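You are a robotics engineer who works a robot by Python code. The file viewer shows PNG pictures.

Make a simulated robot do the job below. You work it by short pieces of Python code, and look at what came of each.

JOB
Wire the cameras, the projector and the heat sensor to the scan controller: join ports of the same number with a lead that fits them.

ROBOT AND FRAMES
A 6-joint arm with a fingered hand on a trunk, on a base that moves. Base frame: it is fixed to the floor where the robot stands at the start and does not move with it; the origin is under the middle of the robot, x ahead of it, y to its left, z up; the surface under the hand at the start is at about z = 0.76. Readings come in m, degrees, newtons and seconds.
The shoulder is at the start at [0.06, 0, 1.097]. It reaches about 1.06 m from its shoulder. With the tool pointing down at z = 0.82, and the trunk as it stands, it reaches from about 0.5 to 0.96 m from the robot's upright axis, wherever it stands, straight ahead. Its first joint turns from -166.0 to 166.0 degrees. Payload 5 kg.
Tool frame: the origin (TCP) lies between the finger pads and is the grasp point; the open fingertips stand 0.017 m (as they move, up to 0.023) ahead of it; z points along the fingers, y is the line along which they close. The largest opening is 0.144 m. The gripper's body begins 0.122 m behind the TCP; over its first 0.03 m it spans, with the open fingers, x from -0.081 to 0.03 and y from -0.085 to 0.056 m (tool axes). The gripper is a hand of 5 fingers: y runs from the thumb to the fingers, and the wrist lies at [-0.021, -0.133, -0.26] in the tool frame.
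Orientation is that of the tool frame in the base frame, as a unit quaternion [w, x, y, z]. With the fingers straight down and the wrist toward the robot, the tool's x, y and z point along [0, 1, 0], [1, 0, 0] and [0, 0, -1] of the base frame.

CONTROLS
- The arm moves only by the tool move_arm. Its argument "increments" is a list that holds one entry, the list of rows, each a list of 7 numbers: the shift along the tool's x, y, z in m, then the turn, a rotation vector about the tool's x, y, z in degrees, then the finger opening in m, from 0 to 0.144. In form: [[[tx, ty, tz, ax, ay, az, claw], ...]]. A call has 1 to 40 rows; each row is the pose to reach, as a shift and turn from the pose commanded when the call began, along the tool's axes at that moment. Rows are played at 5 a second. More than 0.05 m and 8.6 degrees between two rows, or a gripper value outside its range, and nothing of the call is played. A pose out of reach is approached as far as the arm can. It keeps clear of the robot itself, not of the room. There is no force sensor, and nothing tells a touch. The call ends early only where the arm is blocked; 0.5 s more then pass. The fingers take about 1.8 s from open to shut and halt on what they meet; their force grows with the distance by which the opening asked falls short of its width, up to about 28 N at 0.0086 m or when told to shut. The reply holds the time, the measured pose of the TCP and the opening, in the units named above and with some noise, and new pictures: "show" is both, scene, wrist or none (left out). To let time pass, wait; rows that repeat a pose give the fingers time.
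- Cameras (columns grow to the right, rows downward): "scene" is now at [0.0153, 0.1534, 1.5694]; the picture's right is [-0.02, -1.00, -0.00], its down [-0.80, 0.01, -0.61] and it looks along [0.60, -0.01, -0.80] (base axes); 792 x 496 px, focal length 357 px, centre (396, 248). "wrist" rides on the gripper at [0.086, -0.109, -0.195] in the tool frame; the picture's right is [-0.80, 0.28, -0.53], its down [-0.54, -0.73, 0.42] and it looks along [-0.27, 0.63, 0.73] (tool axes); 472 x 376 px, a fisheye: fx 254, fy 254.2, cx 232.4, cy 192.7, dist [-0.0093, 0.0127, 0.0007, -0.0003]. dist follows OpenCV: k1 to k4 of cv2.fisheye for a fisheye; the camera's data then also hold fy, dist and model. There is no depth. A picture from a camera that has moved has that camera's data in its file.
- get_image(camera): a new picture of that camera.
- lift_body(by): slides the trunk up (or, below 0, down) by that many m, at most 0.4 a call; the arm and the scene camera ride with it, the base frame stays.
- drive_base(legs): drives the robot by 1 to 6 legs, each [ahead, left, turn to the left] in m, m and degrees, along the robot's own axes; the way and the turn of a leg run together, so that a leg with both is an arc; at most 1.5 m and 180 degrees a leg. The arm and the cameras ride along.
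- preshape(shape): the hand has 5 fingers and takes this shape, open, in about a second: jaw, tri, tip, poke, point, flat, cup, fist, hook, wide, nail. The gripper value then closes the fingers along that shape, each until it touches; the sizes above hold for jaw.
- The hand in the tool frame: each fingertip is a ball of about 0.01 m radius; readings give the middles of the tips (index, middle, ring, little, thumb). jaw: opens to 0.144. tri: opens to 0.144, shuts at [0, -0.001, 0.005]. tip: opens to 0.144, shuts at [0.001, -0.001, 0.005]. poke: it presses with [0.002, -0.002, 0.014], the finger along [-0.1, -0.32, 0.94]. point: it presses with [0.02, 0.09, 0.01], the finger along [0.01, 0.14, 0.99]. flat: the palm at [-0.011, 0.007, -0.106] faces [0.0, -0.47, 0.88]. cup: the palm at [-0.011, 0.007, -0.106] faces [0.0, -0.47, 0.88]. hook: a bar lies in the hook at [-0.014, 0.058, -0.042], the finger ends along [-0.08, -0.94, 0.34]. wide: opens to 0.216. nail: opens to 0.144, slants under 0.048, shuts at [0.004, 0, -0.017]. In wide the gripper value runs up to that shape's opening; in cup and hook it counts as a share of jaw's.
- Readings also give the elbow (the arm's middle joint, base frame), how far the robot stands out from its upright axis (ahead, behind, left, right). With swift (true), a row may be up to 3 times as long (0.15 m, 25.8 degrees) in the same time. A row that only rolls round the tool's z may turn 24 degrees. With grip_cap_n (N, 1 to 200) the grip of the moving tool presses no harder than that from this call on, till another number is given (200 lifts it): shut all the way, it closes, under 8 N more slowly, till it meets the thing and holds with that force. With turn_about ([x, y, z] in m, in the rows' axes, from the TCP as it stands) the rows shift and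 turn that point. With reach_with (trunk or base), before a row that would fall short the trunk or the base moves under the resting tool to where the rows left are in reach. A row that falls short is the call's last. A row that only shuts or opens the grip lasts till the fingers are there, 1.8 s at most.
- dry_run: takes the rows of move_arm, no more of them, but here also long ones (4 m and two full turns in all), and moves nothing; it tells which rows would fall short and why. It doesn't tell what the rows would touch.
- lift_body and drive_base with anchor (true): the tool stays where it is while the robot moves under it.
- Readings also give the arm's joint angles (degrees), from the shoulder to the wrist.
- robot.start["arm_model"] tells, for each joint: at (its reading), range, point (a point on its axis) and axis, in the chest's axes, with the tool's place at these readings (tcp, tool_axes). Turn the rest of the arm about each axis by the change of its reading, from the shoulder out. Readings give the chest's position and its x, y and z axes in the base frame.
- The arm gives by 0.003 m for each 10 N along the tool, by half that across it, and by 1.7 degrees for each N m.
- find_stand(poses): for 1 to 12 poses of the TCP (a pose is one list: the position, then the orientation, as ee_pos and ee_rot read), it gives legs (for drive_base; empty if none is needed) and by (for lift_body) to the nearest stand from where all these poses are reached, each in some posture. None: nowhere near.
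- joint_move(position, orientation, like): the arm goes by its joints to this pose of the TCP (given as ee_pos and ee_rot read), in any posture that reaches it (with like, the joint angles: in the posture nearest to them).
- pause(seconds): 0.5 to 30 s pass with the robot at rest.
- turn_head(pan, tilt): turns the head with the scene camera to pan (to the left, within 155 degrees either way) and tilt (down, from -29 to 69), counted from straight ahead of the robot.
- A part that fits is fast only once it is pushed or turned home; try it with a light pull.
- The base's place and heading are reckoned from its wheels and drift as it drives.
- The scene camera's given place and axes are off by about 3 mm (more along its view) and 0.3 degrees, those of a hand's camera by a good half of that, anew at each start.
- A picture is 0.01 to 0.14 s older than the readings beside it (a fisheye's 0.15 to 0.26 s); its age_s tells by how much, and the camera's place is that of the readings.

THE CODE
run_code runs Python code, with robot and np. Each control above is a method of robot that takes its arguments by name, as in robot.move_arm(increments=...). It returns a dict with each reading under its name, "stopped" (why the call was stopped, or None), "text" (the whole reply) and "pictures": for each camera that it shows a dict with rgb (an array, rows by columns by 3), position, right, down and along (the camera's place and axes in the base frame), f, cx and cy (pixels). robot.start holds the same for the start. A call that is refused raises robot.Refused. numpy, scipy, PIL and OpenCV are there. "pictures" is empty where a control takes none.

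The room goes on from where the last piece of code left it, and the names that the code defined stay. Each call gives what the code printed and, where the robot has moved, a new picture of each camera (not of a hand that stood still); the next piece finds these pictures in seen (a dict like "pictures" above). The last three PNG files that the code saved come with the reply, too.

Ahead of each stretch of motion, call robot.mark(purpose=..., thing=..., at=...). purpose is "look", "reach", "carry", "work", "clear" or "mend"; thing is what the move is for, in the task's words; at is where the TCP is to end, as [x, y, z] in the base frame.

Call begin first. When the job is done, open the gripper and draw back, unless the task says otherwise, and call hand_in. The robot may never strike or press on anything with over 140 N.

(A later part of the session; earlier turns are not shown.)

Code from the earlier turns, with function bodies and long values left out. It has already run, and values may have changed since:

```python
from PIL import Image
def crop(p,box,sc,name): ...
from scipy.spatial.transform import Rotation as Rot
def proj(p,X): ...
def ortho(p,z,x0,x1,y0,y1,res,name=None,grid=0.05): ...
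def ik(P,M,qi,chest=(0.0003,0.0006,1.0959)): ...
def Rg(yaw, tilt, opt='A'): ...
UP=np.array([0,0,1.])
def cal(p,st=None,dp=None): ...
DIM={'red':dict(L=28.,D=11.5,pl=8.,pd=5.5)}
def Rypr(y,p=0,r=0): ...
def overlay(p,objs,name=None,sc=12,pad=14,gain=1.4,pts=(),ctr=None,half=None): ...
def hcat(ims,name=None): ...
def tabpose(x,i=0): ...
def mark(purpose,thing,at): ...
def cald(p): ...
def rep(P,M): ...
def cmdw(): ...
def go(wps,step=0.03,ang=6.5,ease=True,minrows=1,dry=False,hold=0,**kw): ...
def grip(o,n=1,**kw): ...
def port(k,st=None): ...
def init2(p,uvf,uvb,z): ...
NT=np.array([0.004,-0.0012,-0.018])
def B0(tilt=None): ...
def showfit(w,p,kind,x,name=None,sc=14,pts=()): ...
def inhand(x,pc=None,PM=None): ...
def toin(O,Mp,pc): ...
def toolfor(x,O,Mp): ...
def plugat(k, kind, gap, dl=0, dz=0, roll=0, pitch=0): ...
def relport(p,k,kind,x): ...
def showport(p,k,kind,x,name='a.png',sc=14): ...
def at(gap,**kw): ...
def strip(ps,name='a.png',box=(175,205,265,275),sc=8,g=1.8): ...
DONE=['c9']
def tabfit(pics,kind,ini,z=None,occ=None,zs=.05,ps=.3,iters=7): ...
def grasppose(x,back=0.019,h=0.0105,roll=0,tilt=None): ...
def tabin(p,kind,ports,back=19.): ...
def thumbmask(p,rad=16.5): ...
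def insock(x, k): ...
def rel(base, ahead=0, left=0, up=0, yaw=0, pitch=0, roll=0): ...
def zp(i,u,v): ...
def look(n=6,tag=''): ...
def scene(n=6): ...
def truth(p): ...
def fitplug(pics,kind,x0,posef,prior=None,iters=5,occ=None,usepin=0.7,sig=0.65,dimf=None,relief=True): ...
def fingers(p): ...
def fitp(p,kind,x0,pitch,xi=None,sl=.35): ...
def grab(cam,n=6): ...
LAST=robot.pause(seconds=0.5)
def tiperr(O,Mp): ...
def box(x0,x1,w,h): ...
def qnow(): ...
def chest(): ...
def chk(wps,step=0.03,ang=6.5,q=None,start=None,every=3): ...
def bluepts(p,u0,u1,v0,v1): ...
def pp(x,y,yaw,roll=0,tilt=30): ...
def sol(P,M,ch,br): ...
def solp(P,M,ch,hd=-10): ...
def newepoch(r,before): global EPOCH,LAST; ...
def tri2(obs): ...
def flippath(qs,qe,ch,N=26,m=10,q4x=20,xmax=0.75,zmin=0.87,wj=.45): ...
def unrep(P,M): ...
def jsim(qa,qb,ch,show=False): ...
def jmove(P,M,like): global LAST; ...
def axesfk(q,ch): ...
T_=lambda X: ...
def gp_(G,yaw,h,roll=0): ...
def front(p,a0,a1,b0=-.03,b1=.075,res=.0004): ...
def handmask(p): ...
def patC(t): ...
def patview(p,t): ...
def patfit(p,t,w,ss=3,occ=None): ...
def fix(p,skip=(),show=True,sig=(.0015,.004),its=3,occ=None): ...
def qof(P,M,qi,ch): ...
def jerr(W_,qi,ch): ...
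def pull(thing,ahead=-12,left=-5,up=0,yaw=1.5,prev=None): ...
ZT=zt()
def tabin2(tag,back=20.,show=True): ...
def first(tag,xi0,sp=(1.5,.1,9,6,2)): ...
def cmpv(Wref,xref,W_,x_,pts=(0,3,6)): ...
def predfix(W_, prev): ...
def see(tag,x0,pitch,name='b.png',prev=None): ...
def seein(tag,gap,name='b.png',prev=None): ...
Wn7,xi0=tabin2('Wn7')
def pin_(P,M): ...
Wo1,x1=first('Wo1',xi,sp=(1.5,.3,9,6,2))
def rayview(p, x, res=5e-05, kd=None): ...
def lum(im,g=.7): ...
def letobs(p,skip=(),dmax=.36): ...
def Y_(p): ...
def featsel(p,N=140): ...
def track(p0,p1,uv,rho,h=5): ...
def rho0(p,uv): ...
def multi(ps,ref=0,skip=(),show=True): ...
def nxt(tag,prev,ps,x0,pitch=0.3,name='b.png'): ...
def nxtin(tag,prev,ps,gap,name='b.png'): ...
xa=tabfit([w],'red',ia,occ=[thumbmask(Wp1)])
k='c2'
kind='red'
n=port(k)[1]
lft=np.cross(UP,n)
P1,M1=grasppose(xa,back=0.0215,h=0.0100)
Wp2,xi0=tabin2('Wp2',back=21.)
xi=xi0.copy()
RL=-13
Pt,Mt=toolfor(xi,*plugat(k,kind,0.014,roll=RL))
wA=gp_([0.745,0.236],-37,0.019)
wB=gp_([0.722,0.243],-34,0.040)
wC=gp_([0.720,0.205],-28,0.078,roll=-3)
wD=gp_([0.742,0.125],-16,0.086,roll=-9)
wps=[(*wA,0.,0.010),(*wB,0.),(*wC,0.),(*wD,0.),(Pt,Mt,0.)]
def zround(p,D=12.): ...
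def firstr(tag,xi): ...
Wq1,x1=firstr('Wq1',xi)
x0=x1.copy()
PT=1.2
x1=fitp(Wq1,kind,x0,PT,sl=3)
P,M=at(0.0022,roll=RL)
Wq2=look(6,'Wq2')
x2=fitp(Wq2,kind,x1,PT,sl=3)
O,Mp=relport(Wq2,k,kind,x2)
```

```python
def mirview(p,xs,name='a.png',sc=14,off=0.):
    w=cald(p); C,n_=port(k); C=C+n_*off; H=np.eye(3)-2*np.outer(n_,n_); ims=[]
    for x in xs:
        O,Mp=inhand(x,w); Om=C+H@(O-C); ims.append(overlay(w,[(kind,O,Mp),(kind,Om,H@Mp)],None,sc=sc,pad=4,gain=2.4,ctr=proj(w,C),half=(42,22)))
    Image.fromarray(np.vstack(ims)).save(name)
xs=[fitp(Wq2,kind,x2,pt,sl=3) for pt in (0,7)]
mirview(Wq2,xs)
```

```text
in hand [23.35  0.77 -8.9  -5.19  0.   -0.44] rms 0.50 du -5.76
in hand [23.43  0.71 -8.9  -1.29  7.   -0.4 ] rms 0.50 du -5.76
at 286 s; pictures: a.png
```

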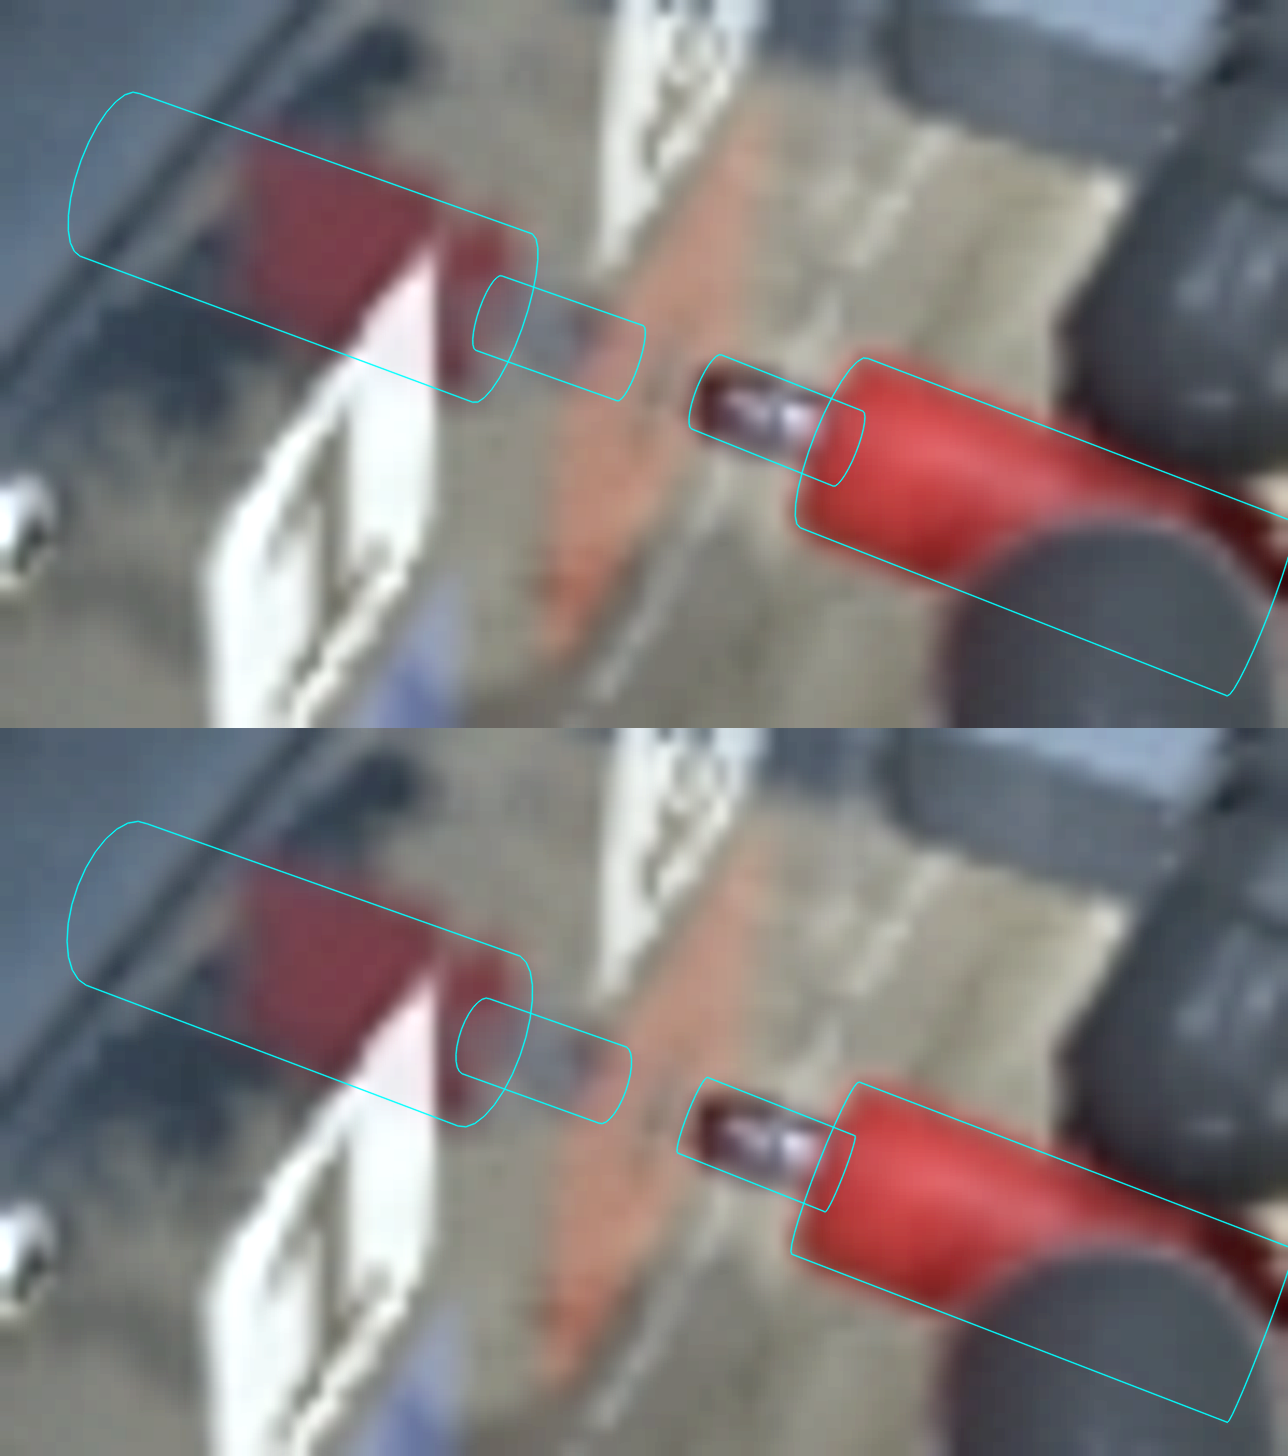

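```python
PT=0.8; x2=fitp(Wq2,kind,x2,PT,sl=3); O,Mp=relport(Wq2,k,kind,x2); REF=(O,Mp,cmdw())
P,M=at(0.0002,dl=.0004,roll=RL); go([(P,M,0.)],step=0.005,hold=1)
Wq3,x3,REF=nxt('Wq3',Wq2,[Wq1,Wq2],x2,PT)
```

```text
in hand [23.33  0.78 -8.9  -4.79  0.8  -0.42] rms 0.50 du -5.76
tip: ahead -2.79 left -1.20 up -0.58  ypr [ -1.78   0.06 -13.59]
t 286.3 stopped None pos [0.7957, 0.0852, 0.8103] open 0.0046 tips [0.0049, 0.0122, -0.0163] [0.0049, -0.0146, -0.018] q [13.2, 17.2, 0.0, 109.1, -89.3, 51.5, 129.1] trunk [-0.291, 0.299]
  meas-cmd mm [-0.7  0.1 -1. ] deg [ 0.06  0.21 -0.31]
true-cmd (ahead,left,up) [ 0.2  -0.1  -1.06] rot [-0.2   0.07 -0.41]
in hand [23.3   0.77 -8.9  -4.83  0.8  -0.48] rms 0.47 du -5.60
tip: ahead 0.25 left 0.62 up -0.41  ypr [ -0.26  -0.18 -13.1 ]
at 286 s; pictures: scene, wrist, b.png, a.png
```

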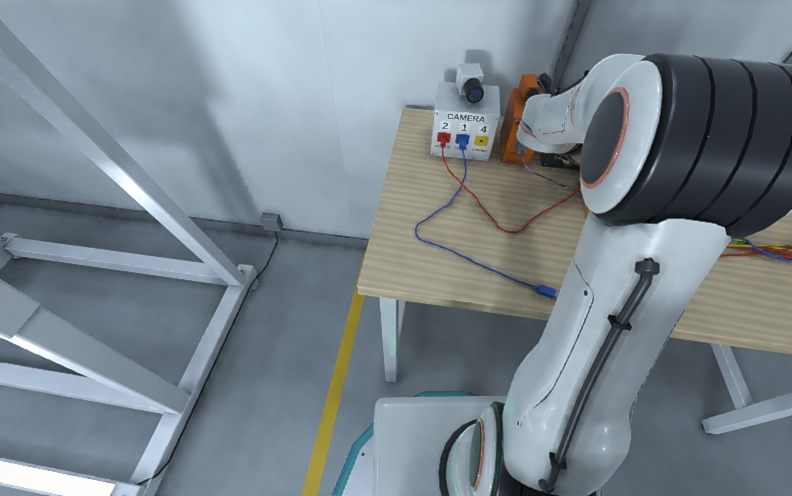

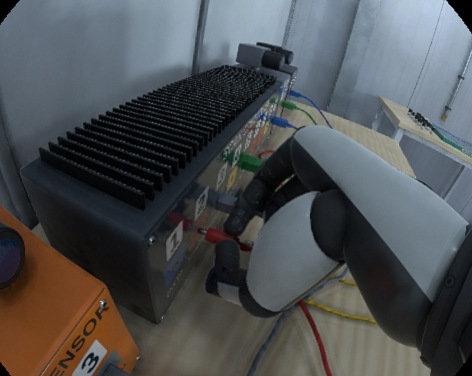

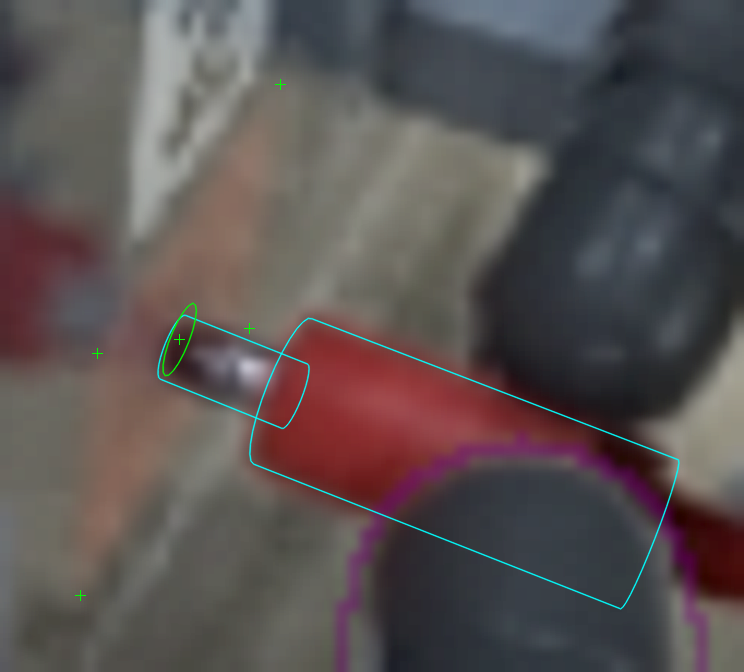

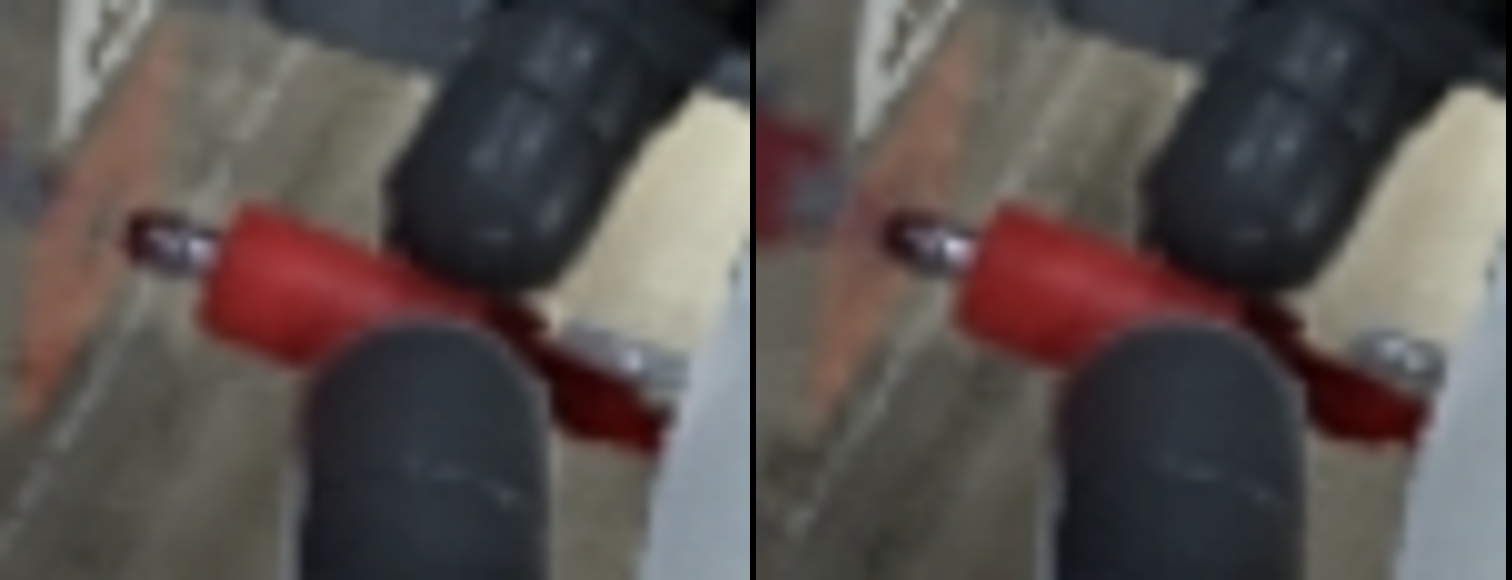

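```python
b=cmdw(); mark('work','red plug into controller port 2',b[0]+n*.009)
go([(*rel(b,ahead=0.6,left=-0.5,up=0.4),0.),(*rel(b,ahead=5,left=-0.3,up=0.6),0.)],step=0.002,hold=1)
Wq4,x4,REF=nxt('Wq4',Wq3,[Wq1,Wq2,Wq3],x3,PT)
```

```text
t 288.0 stopped None pos [0.8008, 0.0826, 0.8116] open 0.0047 tips [0.0049, 0.0122, -0.0163] [0.0049, -0.0146, -0.018] q [13.2, 17.8, 0.0, 108.1, -89.0, 51.6, 128.6] trunk [-0.291, 0.299]
  meas-cmd mm [-0.5 -1.4 -0.3] deg [ 0.06  0.1  -0.3 ]
true-cmd (ahead,left,up) [-1.19 -0.94 -0.11] rot [ 0.1   0.03 -0.44]
in hand [22.01  0.53 -8.9  -2.23  0.8  -0.51] rms 0.46 du -4.77
tip: ahead 2.57 left 0.68 up 0.90  ypr [  2.25  -0.7  -12.77]
at 288 s; pictures: scene, wrist, b.png, a.png
```

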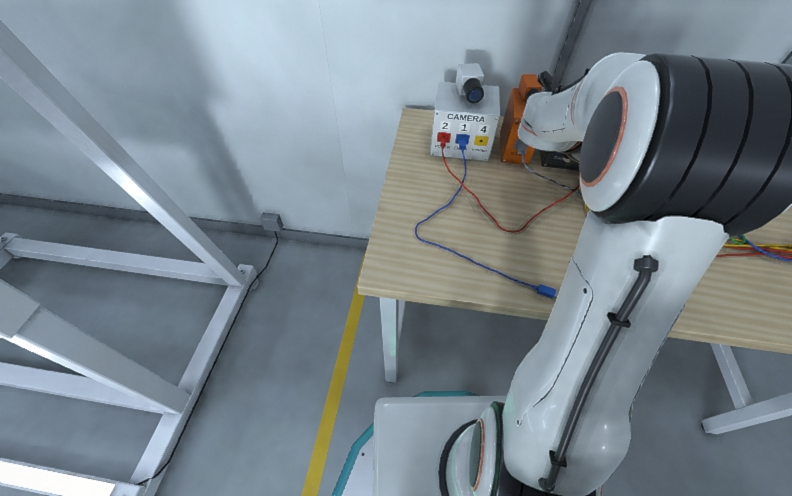

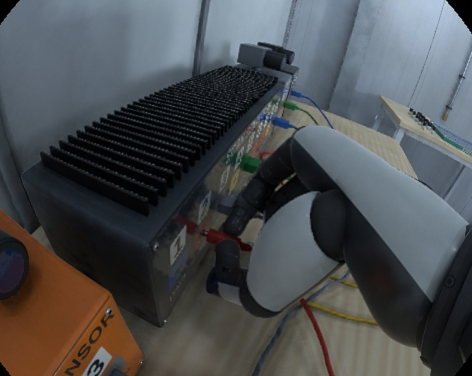

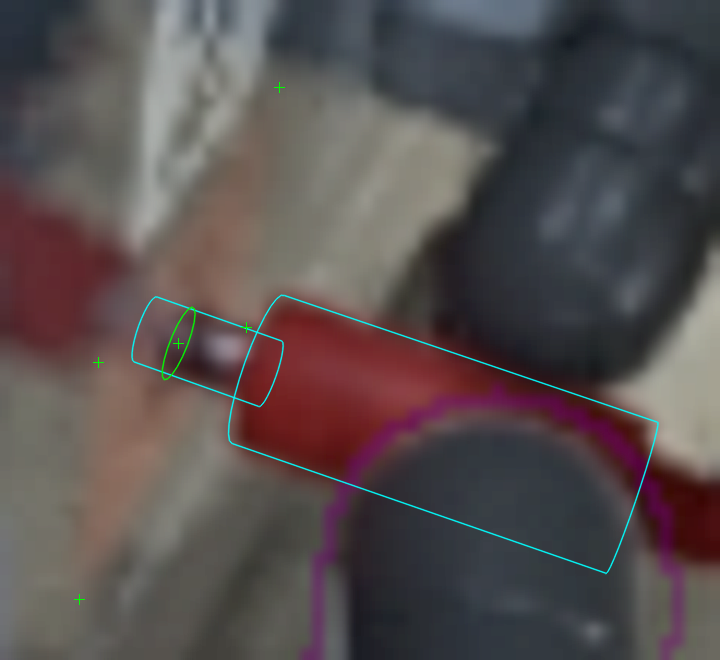

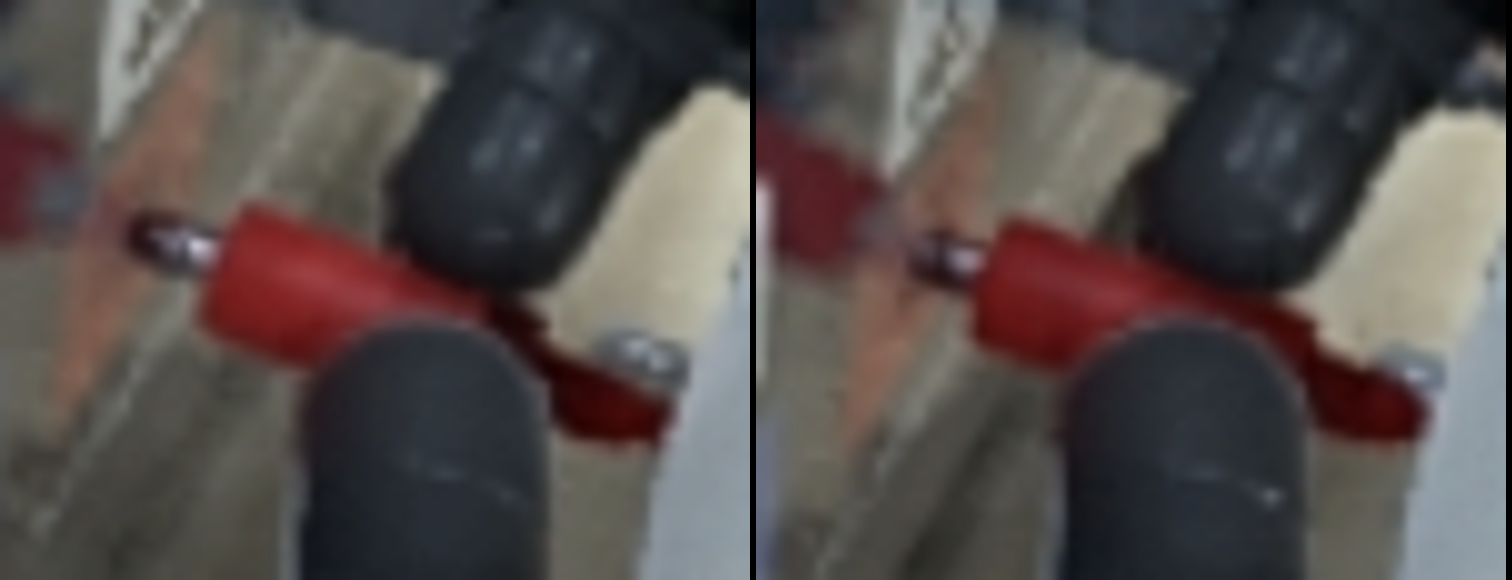

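```python
b=cmdw()
go([(*rel(b,ahead=3,left=0.9,up=-0.5,yaw=-.3),0.),(*rel(b,ahead=11,left=2.6,up=-0.8,yaw=-1.4),0.)],step=0.003,hold=1,grip_cap_n=20)
Wq5,s5=nxtin('Wq5',Wq4,[Wq1,Wq2,Wq4],0.2,'a.png')
```

```text
t 289.5 stopped None pos [0.8098, 0.0829, 0.8108] open 0.0036 tips [0.0044, 0.0127, -0.0151] [0.002, -0.0151, -0.0178] q [12.5, 19.8, 0.0, 105.7, -88.5, 53.8, 128.2] trunk [-0.291, 0.299]
  meas-cmd mm [-2.6 -1.6 -0.3] deg [ 0.08  0.04 -0.43]
true-cmd (ahead,left,up) [-3.21 -2.25 -0.18] rot [-0.1  -0.12 -0.32]
socket: gap,left,up,ypr [-0.65  0.05  0.   -6.27 -7.92 -0.35] | hole-pinch line yaw -0.9 pitch -8.3 dist 19.6 | in hand [20.7  1.5 -6.3 -7.7 -8.  12.3] du -3.7
at 290 s; pictures: scene, wrist, a.png
```

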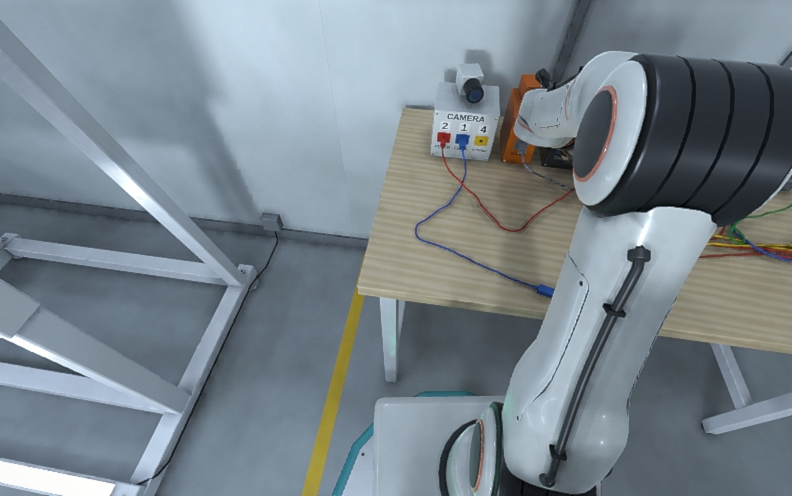

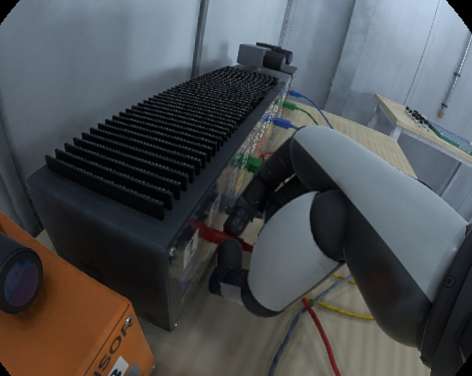

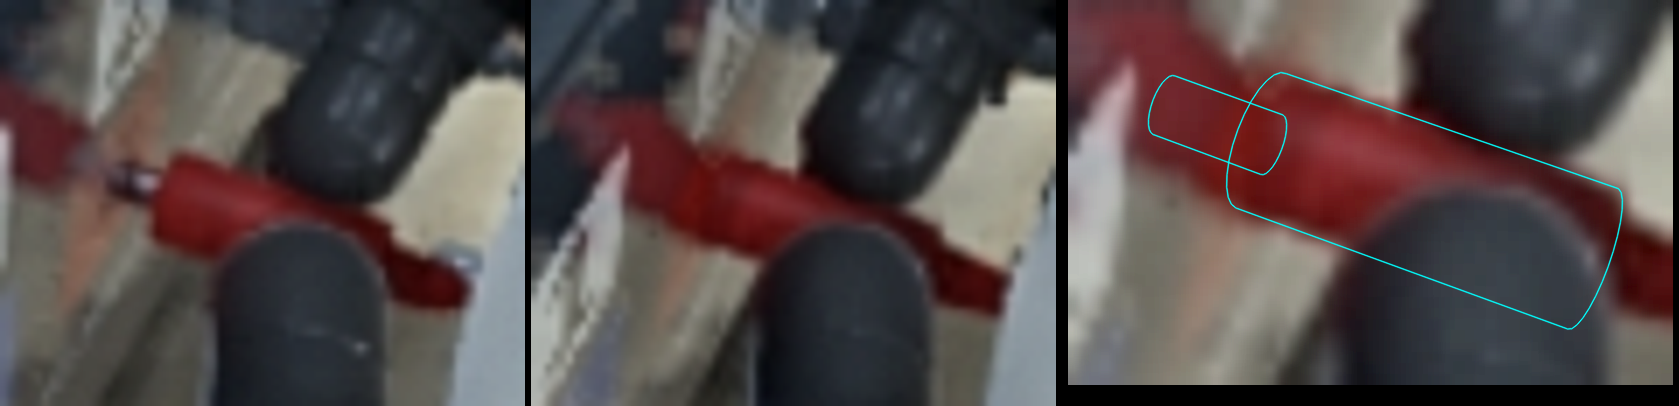

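```python
def sock(p,gap=0.,pitch=0.,sc=11):
    # depth of a round plug in its socket, taken as level
    w=cald(p); C,n_=port(k); U,V=np.meshgrid(np.arange(472),np.arange(376)); l=np.cross(UP,n_)
    a,b=proj(w,np.array([C+l*.01-n_*.003,C-l*.01-n_*.003])); t=(b-a)/np.linalg.norm(b-a); nn=np.array([t[1],-t[0]]); nn*=np.sign((proj(w,C+n_*.01)-a)@nn)
    occ=(((U-a[0])*nn[0]+(V-a[1])*nn[1])>-1)|thumbmask(p)
    x,sd,rms=fitplug([w],kind,[gap,0,0,0,pitch,0],lambda x,i:insock(x,k),prior=lambda x:(x[1:]-[0,0,0,pitch,0])/np.array((.3,.3,15,.5,1))*2.5,iters=9,occ=[occ],usepin=0.)
    print('socket: gap,left,up,ypr',x.round(2),'| in hand',toin(*insock(x,k),w).round(1),'du %.1f'%np.diff(np.array(fingers(p))[::-1,0])[0])
    return x,overlay(w,[(kind,*insock(x,k))],None,sc=sc,pad=6,gain=1.9)
def nxtin(tag,prev,ps,gap,name='b.png'):
    W_=look(6,tag); W_['dp']=np.zeros(6); predfix(W_,prev); multi(ps+[W_],ref=min(1,len(ps)-1),skip=['P'+k],show=False); truth(W_)
    x,im=sock(W_,gap); s=strip([prev,W_],None,box=(185,207,260,265),sc=7); hcat([np.array(s),im],name); return W_,x
sock(Wq5)
go([(*rel(cmdw(),ahead=3.5,left=0.6,yaw=-0.6),0.)],step=0.003,hold=1,grip_cap_n=20)
Wq6,s6=nxtin('Wq6',Wq5,[Wq1,Wq2,Wq5],0.,'a.png')
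P,M=rel(cmdw(),ahead=-9.5,left=-3,up=0,yaw=1.2); mark('work','red plug in controller port 2',P)
go([(P,M,0.0)],step=0.006,grip_cap_n=3)
Wq7,s7=nxtin('Wq7',Wq6,[Wq1,Wq2,Wq6],0.,'b.png')
```

```text
socket: gap,left,up,ypr [-1.    0.03 -0.01  0.8  -0.01 -0.02] | in hand [20.7 -0.3 -9.5 -2.5  1.3 12.5] du -3.7
t 290.2 stopped None pos [0.8101, 0.0812, 0.8108] open 0.0033 tips [0.0037, 0.0128, -0.0156] [0.002, -0.0151, -0.0178] q [12.3, 20.2, 0.0, 105.0, -88.0, 54.5, 127.8] trunk [-0.291, 0.299]
  meas-cmd mm [-5.8 -3.3 -0.3] deg [ 0.36  0.07 -0.48]
true-cmd (ahead,left,up) [-5.32 -2.62 -0.67] rot [ 0.18 -0.23 -0.5 ]
socket: gap,left,up,ypr [-1.22  0.11 -0.06 -0.15 -0.01 -0.02] | in hand [19.5 -0.3 -9.1 -2.7  1.2 12.2] du -3.5
t 291.1 stopped None pos [0.8088, 0.0829, 0.8113] open 0.0046 tips [0.0037, 0.0128, -0.0156] [0.0051, -0.0138, -0.0179] q [12.9, 19.1, 0.0, 106.6, -88.8, 52.2, 128.7] trunk [-0.291, 0.299]
  meas-cmd mm [ 2.7 -0.4  0.2] deg [ 0.16 -0.18  0.09]
true-cmd (ahead,left,up) [-3.77  0.94  0.13] rot [ 0.25 -0.47  0.09]
socket: gap,left,up,ypr [ 0.59  0.14 -0.05 -1.13 -0.02 -0.04] | in hand [25.6 -0.2 -9.8 -5.3  0.3 12.1] du -6.7
at 291 s; pictures: scene, wrist, a.png, b.png
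```

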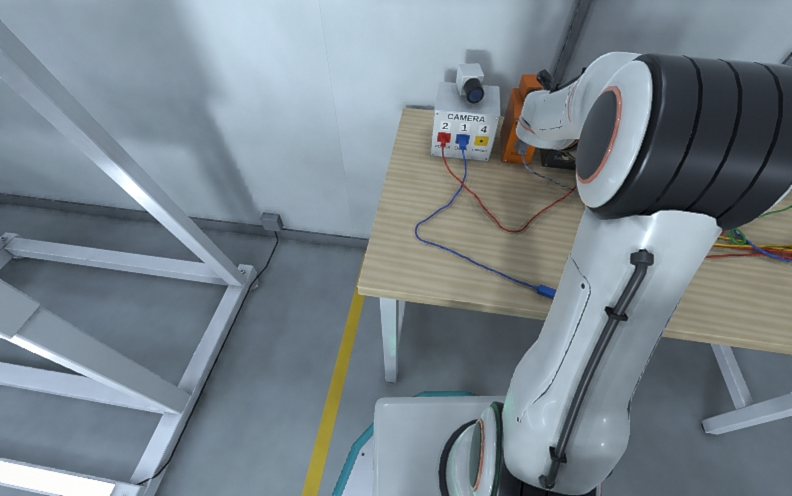

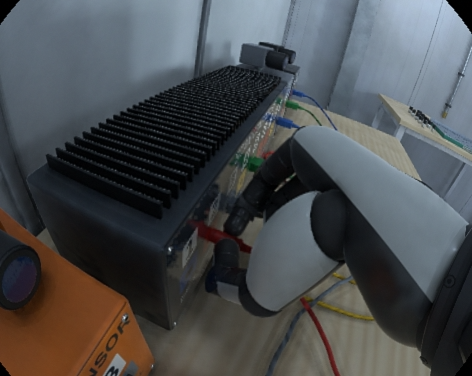

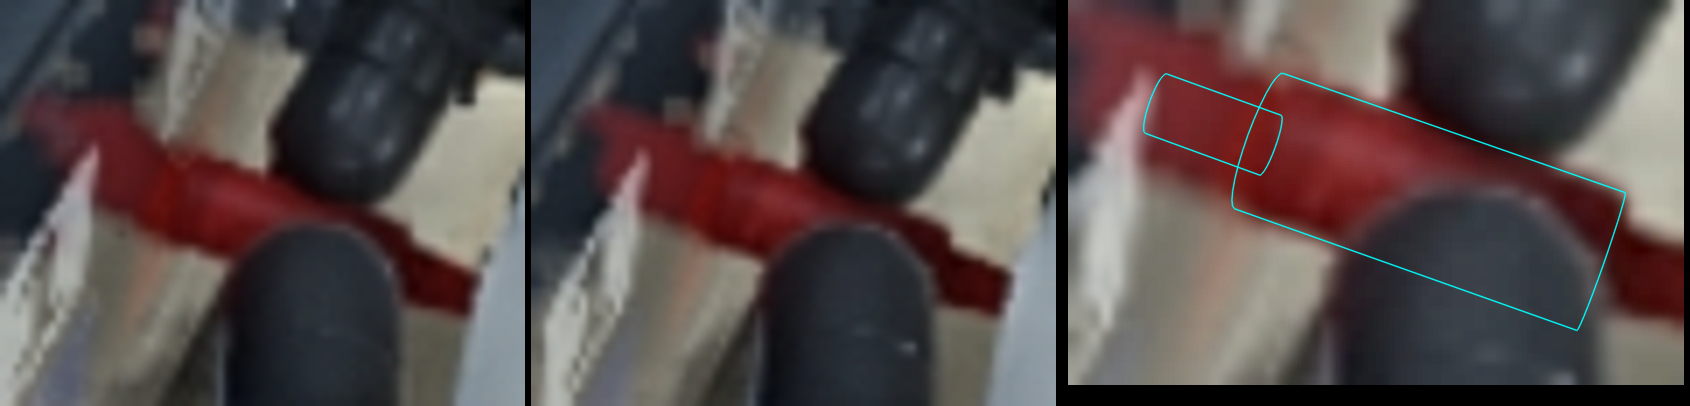

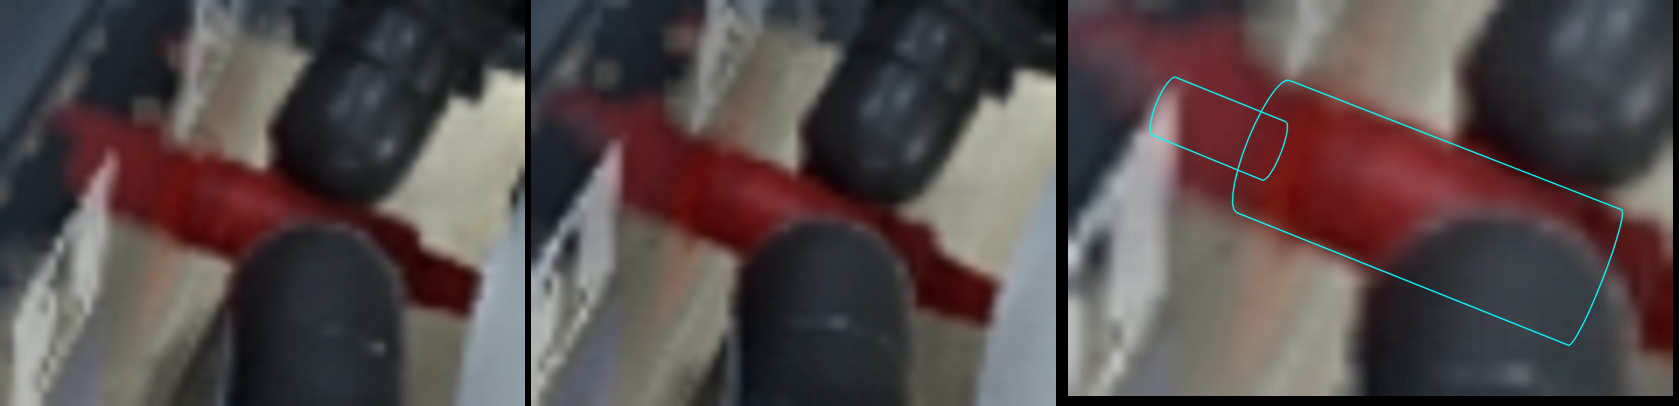

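```python
DONE.append('c2')
S=scene(6); s=cal(S)
S0=ortho(s,ZT+.006,0.40,0.60,0.15,0.40,.0003,'a.png')
P,M=cmdw(); Q=P+(UP*.97+lft*.2)*.028-n*.012
wB=gp_([0.735,0.11],-22,0.105,roll=-8); wC=gp_([0.60,0.22],-65,0.095,roll=-4); wD=gp_([0.490,0.290],-104,0.045,roll=-4); wE=gp_([0.477,0.247],-106,0.0105,roll=-4)
wps=[(Q,M,0.018,0.014),(*wB,0.018),(*wC,0.02),(*wD,0.021),(*wE,0.021)]
q=chk(wps,step=0.03,every=2); print([j['range'] for j in robot.start['arm_model']['joints']] if 'joints' in robot.start['arm_model'] else robot.start['arm_model'].keys())
```

```text
0 [0.802 0.077 0.818] [ 13.  18.   0. 107. -88.  53. 128.] 
2 [0.791 0.085 0.839] [ 12.  15.   0. 108. -86.  55. 125.] 
4 [0.751 0.099 0.847] [  9.  13.   0. 109. -83.  67. 126.] 
6 [0.711 0.122 0.847] [  5.  12.   0. 110. -81.  80. 129.] 
8 [0.671 0.154 0.845] [  1.  12.   0. 110. -80.  94. 133.] 
10 [0.632 0.189 0.841] [ -2.  12.   0. 109. -78. 106. 136.] 
12 [0.594 0.218 0.836] [ -4.  13.   0. 109. -75. 116. 141.] 
14 [0.553 0.248 0.826] [ -5.  13.   0. 109. -71. 123. 147.] 
16 [0.514 0.274 0.809] [ -4.  14.   0. 111. -64. 126. 155.] 
18 [0.487 0.285 0.788] [ -2.  16.   0. 112. -56. 125. 164.] 
20 [0.474 0.251 0.759] [  3.  17.   0. 115. -54. 117. 167.] 
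21 [0.473 0.242 0.753] [  4.  18.   0. 115. -54. 116. 167.] 
rows 22 max joint step 7.1
dict_keys(['at', 'range', 'point', 'axis', 'slides', 'tcp', 'tool_axes'])
at 291 s; pictures: a.png
```

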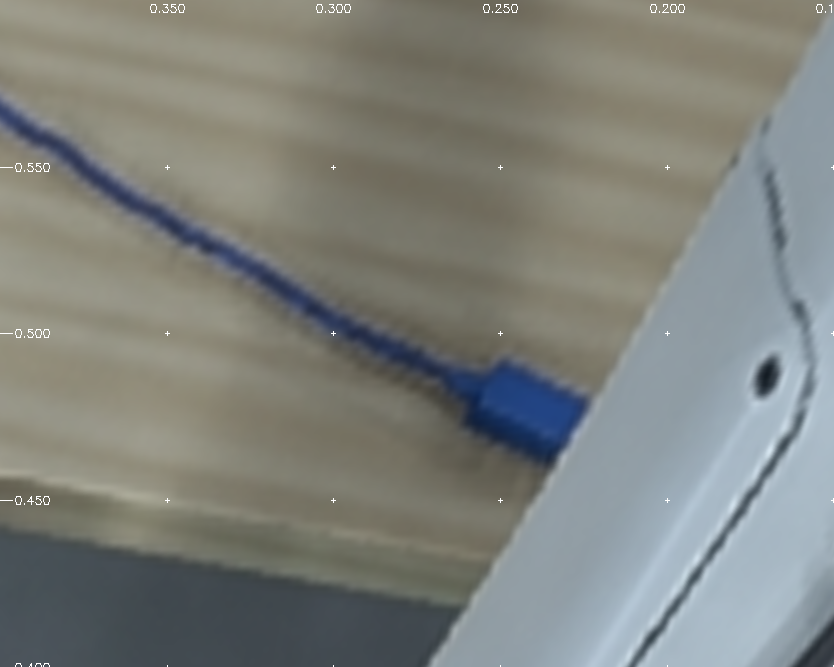

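```python
print(robot.start['arm_model']['range'])
for yw in (-110,-115,-120):
  for tl in (30,25):
    Mg=Rypr(yw,0,-4)@Rg(0,tl); Pg=np.array([0.479,0.249,ZT+.0105])-Mg@NT
    Pr,Mr=rep(Pg,Mg); ch=np.array(LAST['chest position']); Rh=np.array(LAST['chest axes']).T; Rz=Rot.from_rotvec([0,0,-np.arctan2(Rh[1,0],Rh[0,0])]).as_matrix()
    print(yw,tl,ik(Rz@(Pr-ch),Rz@Mr,q,(0,0,0)))
```

```text
[[-164.0, 164.0], [-84.0, 118.0], [0.0, 0.0], [2.0, 147.0], [-164.0, 164.0], [-164.0, 164.0], [-172.0, 172.0]]
-110 30 (array([  5.59972865,  19.0143758 ,   0.        , 113.50573427, -52.78887672, 117.68656463, 168.48956245]), np.float64(3.3830350969970536e-09))
-110 25 (array([  7.68598848,  17.44473308,   0.        , 113.75855363, -50.09592153, 116.52097933, 164.64647876]), np.float64(1.1403650648600585e-09))
-115 30 (array([  7.44344927,  20.13759868,   0.        , 111.85646751, -51.28301636, 119.20189651, 169.82992556]), np.float64(7.129947753691716e-08))
-115 25 (array([  9.47077932,  18.45870306,   0.        , 112.30509956, -48.48016822, 117.80060205, 166.26697669]), np.float64(2.1533235890424597e-14))
-120 30 (array([  9.30857278,  21.14821829,   0.        , 110.35782915, -49.68514475, 120.54082253, 171.30834561]), np.float64(5.339327854082277e-08))
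-120 25 (array([ 11.27637019,  19.35961581,   0.        , 111.00154698, -46.76667654, 118.89468878, 168.02130278]), np.float64(2.461989610523531e-09))
at 291 s; pictures: none, as the robot has not moved
```

```python
mark('clear','red plug in controller port 2',Q); go([(P,M,0.018)],grip_cap_n=200)
wD=gp_([0.495,0.283],-113,0.040,roll=-4)
wps=[(Q,M,0.018,0.014),(*wB,0.018),(*wC,0.02),(*wD,0.021)]
mark('reach','blue plug (1), other end',gp_([0.479,0.249],-115,0.0105)[0])
go(wps,step=0.03)
k='c1'; kind='blue'; n=port(k)[1]; lft=np.cross(UP,n)
Wr1=look(6,'Wr1'); Wr1['dp']=np.zeros(6); truth(Wr1); crop(Wr1,(130,170,300,300),8,'a.png')
```

```text
t 292.6 stopped None pos [0.8076, 0.0823, 0.8088] open 0.0177 tips [0.004, 0.0198, -0.0156] [0.0029, -0.02, -0.0169] q [13.0, 19.0, 0.0, 106.8, -88.8, 52.2, 128.7] trunk [-0.291, 0.299]
  meas-cmd mm [ 1.5 -1.  -2.3] deg [ 0.3  -0.08 -0.01]
t 297.2 stopped None pos [0.4934, 0.2865, 0.7821] open 0.0189 tips [0.0039, 0.0198, -0.0153] [0.0033, -0.0208, -0.0174] q [2.3, 18.6, 0.0, 108.9, -53.7, 126.7, 166.9] trunk [-0.291, 0.299]
  meas-cmd mm [-0.6  0.4 -0.3] deg [-0.07  0.08  0.17]
true-cmd (ahead,left,up) [-0.37  1.17  1.17] rot [-0.14  0.    0.2 ]
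at 297 s; pictures: scene, wrist, a.png
```

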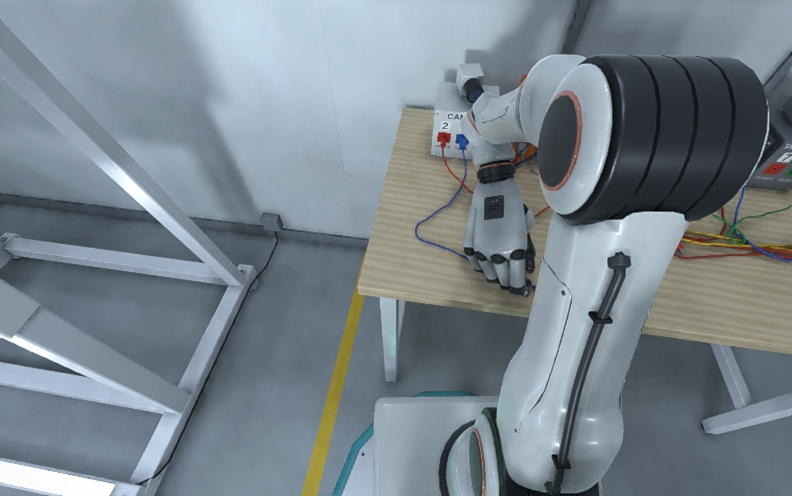

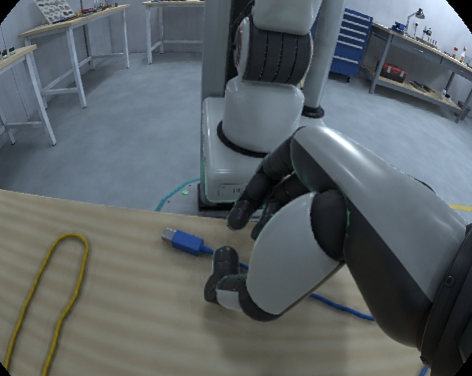

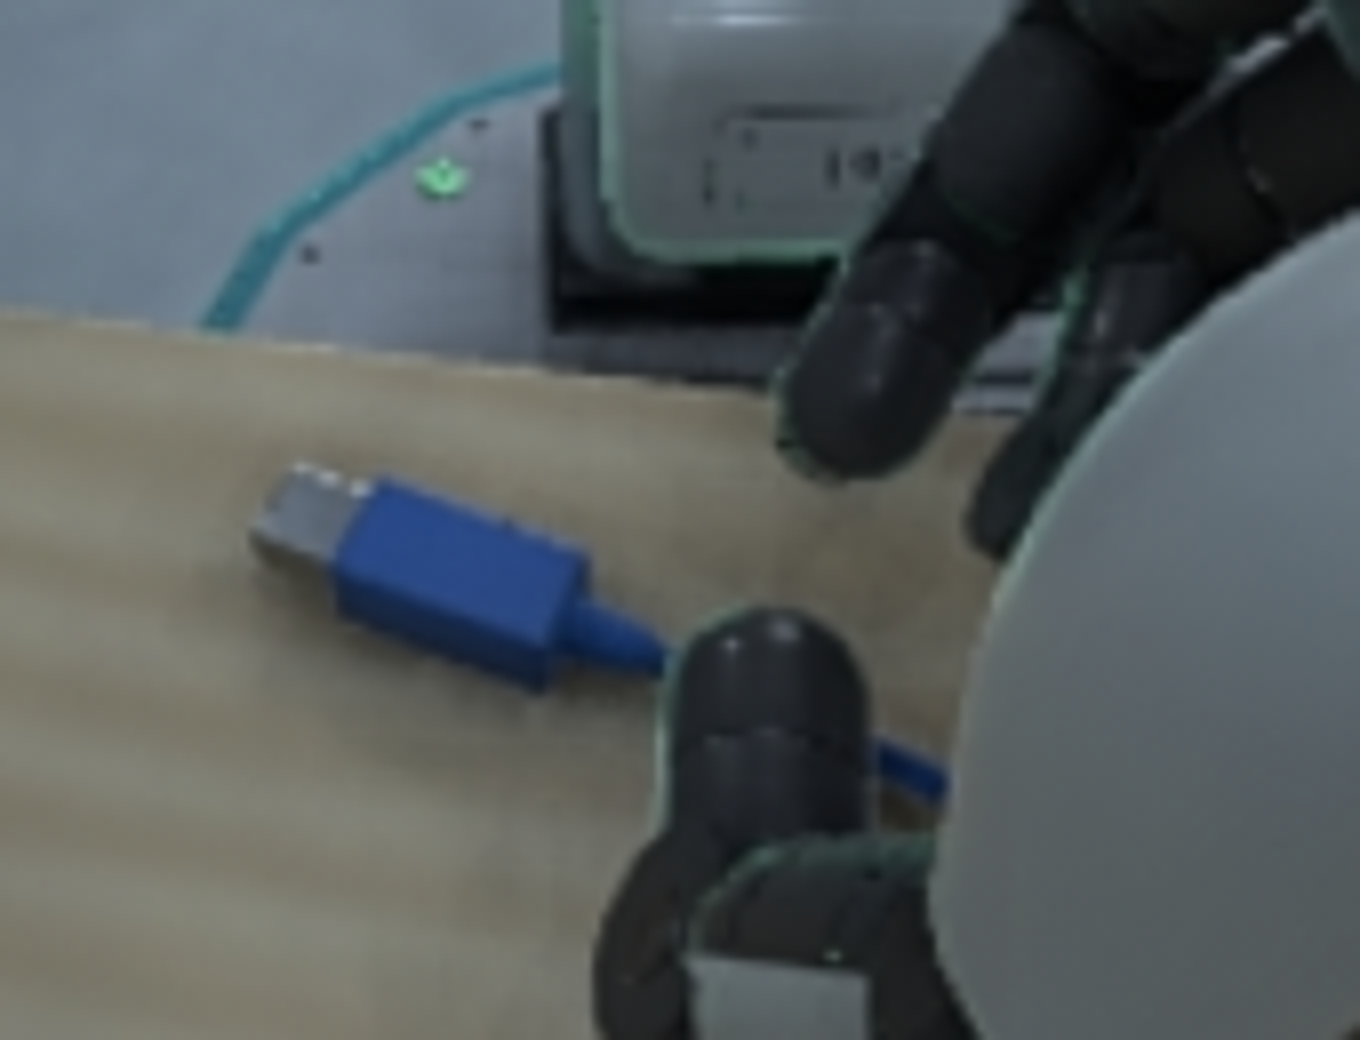

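```python
w=cald(Wr1)
ib,L_=init2(w,(130+360/8,170+530/8),(130+565/8,170+612/8),ZT+.012); xb=tabfit([w],'blue',ib,occ=[thumbmask(Wr1)])
overlay(w,[('blue',*tabpose(xb))],'a.png',sc=14,pad=12)
wA=grasppose(xb,back=0.028,h=0.025,roll=-4); P1,M1=grasppose(xb,back=0.0225,h=0.0105,roll=-4)
dT=truth(Wr1); print(dT)
q=chk([(*wA,0.021),(P1,M1,0.021,0.007)],step=0.016,every=1)
```

```text
blue table pose [ 471.03  230.64  765.79 -116.15   -1.04] sd [0.06 0.05 0.06 0.24 0.4 ] rms 0.58
true-cmd (ahead,left,up) [-0.37  1.17  1.17] rot [-0.14  0.    0.2 ]
[-0.00016001  0.0012186   0.00116655]
0 [0.488 0.273 0.78 ] [  4.  19.   0. 109. -54. 126. 167.] 
1 [0.483 0.26  0.774] [  6.  19.   0. 110. -53. 124. 167.] 
2 [0.479 0.253 0.768] [  7.  19.   0. 110. -53. 123. 168.] 
3 [0.478 0.25  0.763] [  7.  20.   0. 111. -52. 122. 169.] 
4 [0.477 0.248 0.758] [  8.  20.   0. 111. -52. 121. 169.] 
5 [0.476 0.247 0.754] [  8.  20.   0. 111. -51. 120. 170.] 
6 [0.476 0.247 0.753] [  8.  21.   0. 111. -51. 120. 170.] 
rows 7 max joint step 1.9
at 297 s; pictures: a.png
```

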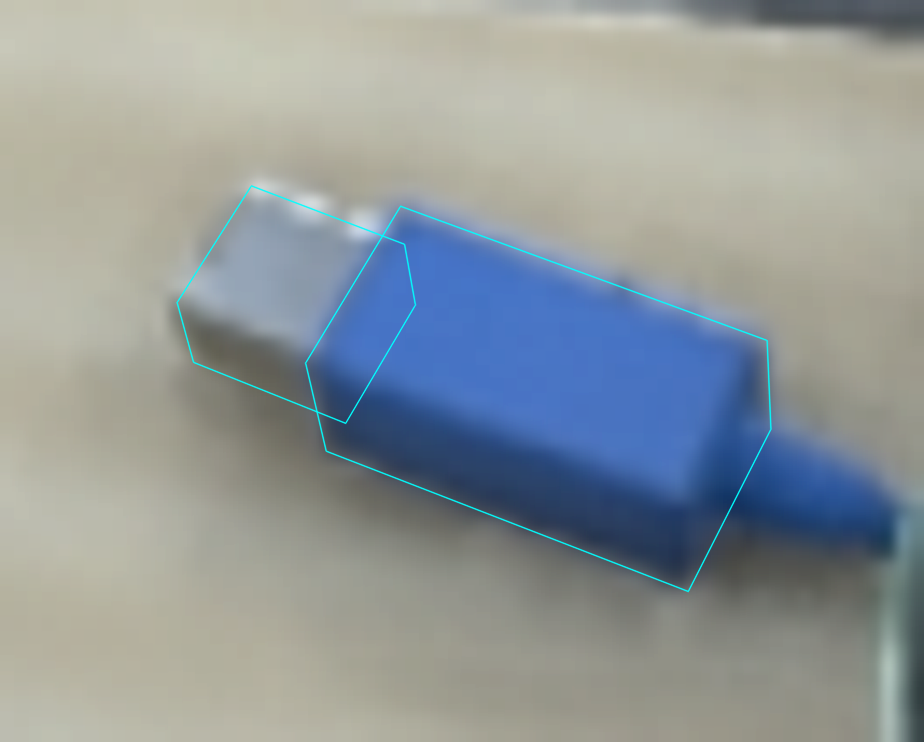

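```python
off=-np.r_[dT[:2]*.7,0]+np.array([.0003,0,0])
go([(wA[0]+off,wA[1],0.021),(P1+off,M1,0.021,0.007)],step=0.016)
grip(0.0,grip_cap_n=13)
Wr2=look(6,'Wr2'); Wr2['dp']=np.zeros(6); truth(Wr2); xi0=tabin(Wr2,kind,[],22.); print('du',np.diff(np.array(fingers(Wr2))[::-1,0])); showfit(cald(Wr2),Wr2,kind,xi0,'b.png',sc=14)
```

```text
t 299.1 stopped None pos [0.4823, 0.2544, 0.7556] open 0.0204 tips [0.0039, 0.0198, -0.0153] [0.0035, -0.0214, -0.0186] q [7.4, 20.4, 0.0, 110.8, -51.2, 120.4, 169.9] trunk [-0.291, 0.299]
  meas-cmd mm [2.2 1.1 2.7] deg [-0.13  0.02  0.08]
t 300.4 stopped None pos [0.4819, 0.2531, 0.7554] open 0.012 tips [0.0052, 0.0134, -0.0163] [0.0037, -0.0179, -0.0187] q [7.5, 20.5, 0.0, 110.7, -51.2, 120.3, 169.9] trunk [-0.291, 0.299]
  meas-cmd mm [ 1.8 -0.2  2.5] deg [-0.09 -0.25  0.07]
true-cmd (ahead,left,up) [1.54 0.33 2.53] rot [-0.12 -0.25  0.12]
blue table pose [ 472.15  228.07  765.82 -117.25    0.23] sd [0.05 0.04 0.05 0.24 0.3 ] rms 0.72
in hand (table) [24.47  0.95 -7.08 -1.23  0.11  3.72]
du [-8.83797309]
at 300 s; pictures: scene, wrist, b.png
```

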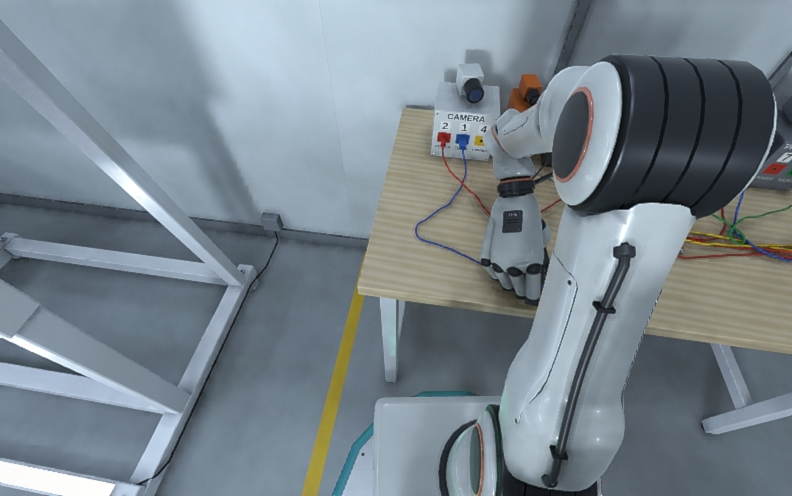

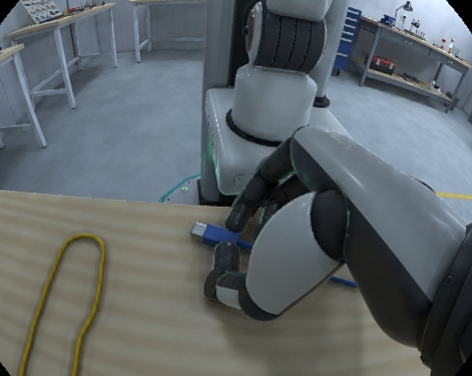

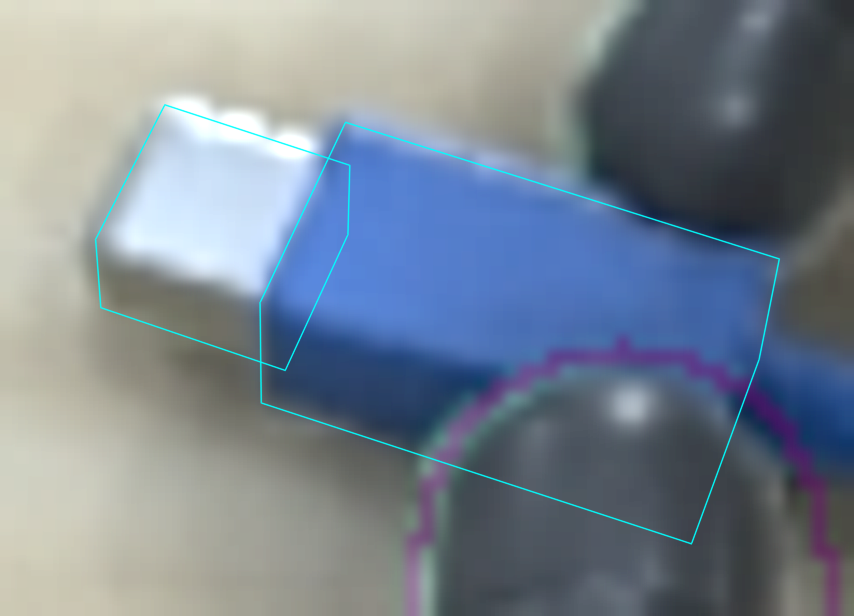

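```python
xi=xi0.copy(); xi[1]=.5; xi[2]=-7.3; xi[4]=1.; xi[3]=-1.5
Pt,Mt=toolfor(xi,*plugat(k,kind,0.014,dz=.001))
wA=gp_([0.484,0.250],-114,0.028,roll=-4); wB=gp_([0.55,0.215],-85,0.080,roll=-4); wC=gp_([0.665,0.16],-40,0.092,roll=-4); wD=gp_([0.745,0.137],-14,0.080,roll=-4)
wps=[(*wA,0.,0.010),(*wB,0.),(*wC,0.),(*wD,0.),(Pt,Mt,0.)]
q=chk(wps,step=0.026,every=4)
mark('carry','blue plug to controller port 1',toolfor(xi,*plugat(k,kind,-0.012))[0])
go(wps,step=0.026)
Ws1,x1=first('Ws1',xi,sp=(1.5,.1,9,6,3))
```

```text
0 [0.477 0.246 0.757] [  8.  20.   0. 111. -52. 121. 169.] 
4 [0.511 0.23  0.804] [  3.  16.   0. 109. -64. 125. 155.] 
8 [0.578 0.194 0.828] [  0.  14.   0. 108. -74. 116. 142.] 
12 [0.643 0.163 0.834] [  1.  10.   0. 112. -77.  96. 136.] 
16 [0.717 0.141 0.829] [  6.   9.   0. 114. -78.  70. 131.] 
20 [0.783 0.127 0.81 ] [ 10.  14.   0. 110. -77.  52. 127.] 
rows 21 max joint step 7.3
t 305.2 stopped None pos [0.7876, 0.1348, 0.8089] open 0.01 tips [0.0039, 0.0154, -0.0154] [0.0045, -0.0182, -0.0177] q [10.1, 14.1, 0.0, 110.2, -77.3, 52.4, 126.5] trunk [-0.291, 0.299]
  meas-cmd mm [ 1.1  0.9 -0.7] deg [0.03 0.06 0.12]
fix Ws1 11 dp [ 0.29  0.49 -0.7 ] [ 0.02 -0.2   0.3 ] pinch sd [0.05 0.05 0.1 ] px rms 0.02 []
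true-cmd (ahead,left,up) [0.64 1.15 0.68] rot [ 0.06 -0.18 -0.02]
in hand [25.07  1.39 -7.31 -3.63 -1.75  0.7 ] rms 0.43
tip: ahead -12.82 left 0.54 up 0.05  ypr [-2.32 -2.42 -2.99]
[array([225.87, 253.85]), array([233.99, 223.42])]
at 305 s; pictures: scene, wrist, b.png
```

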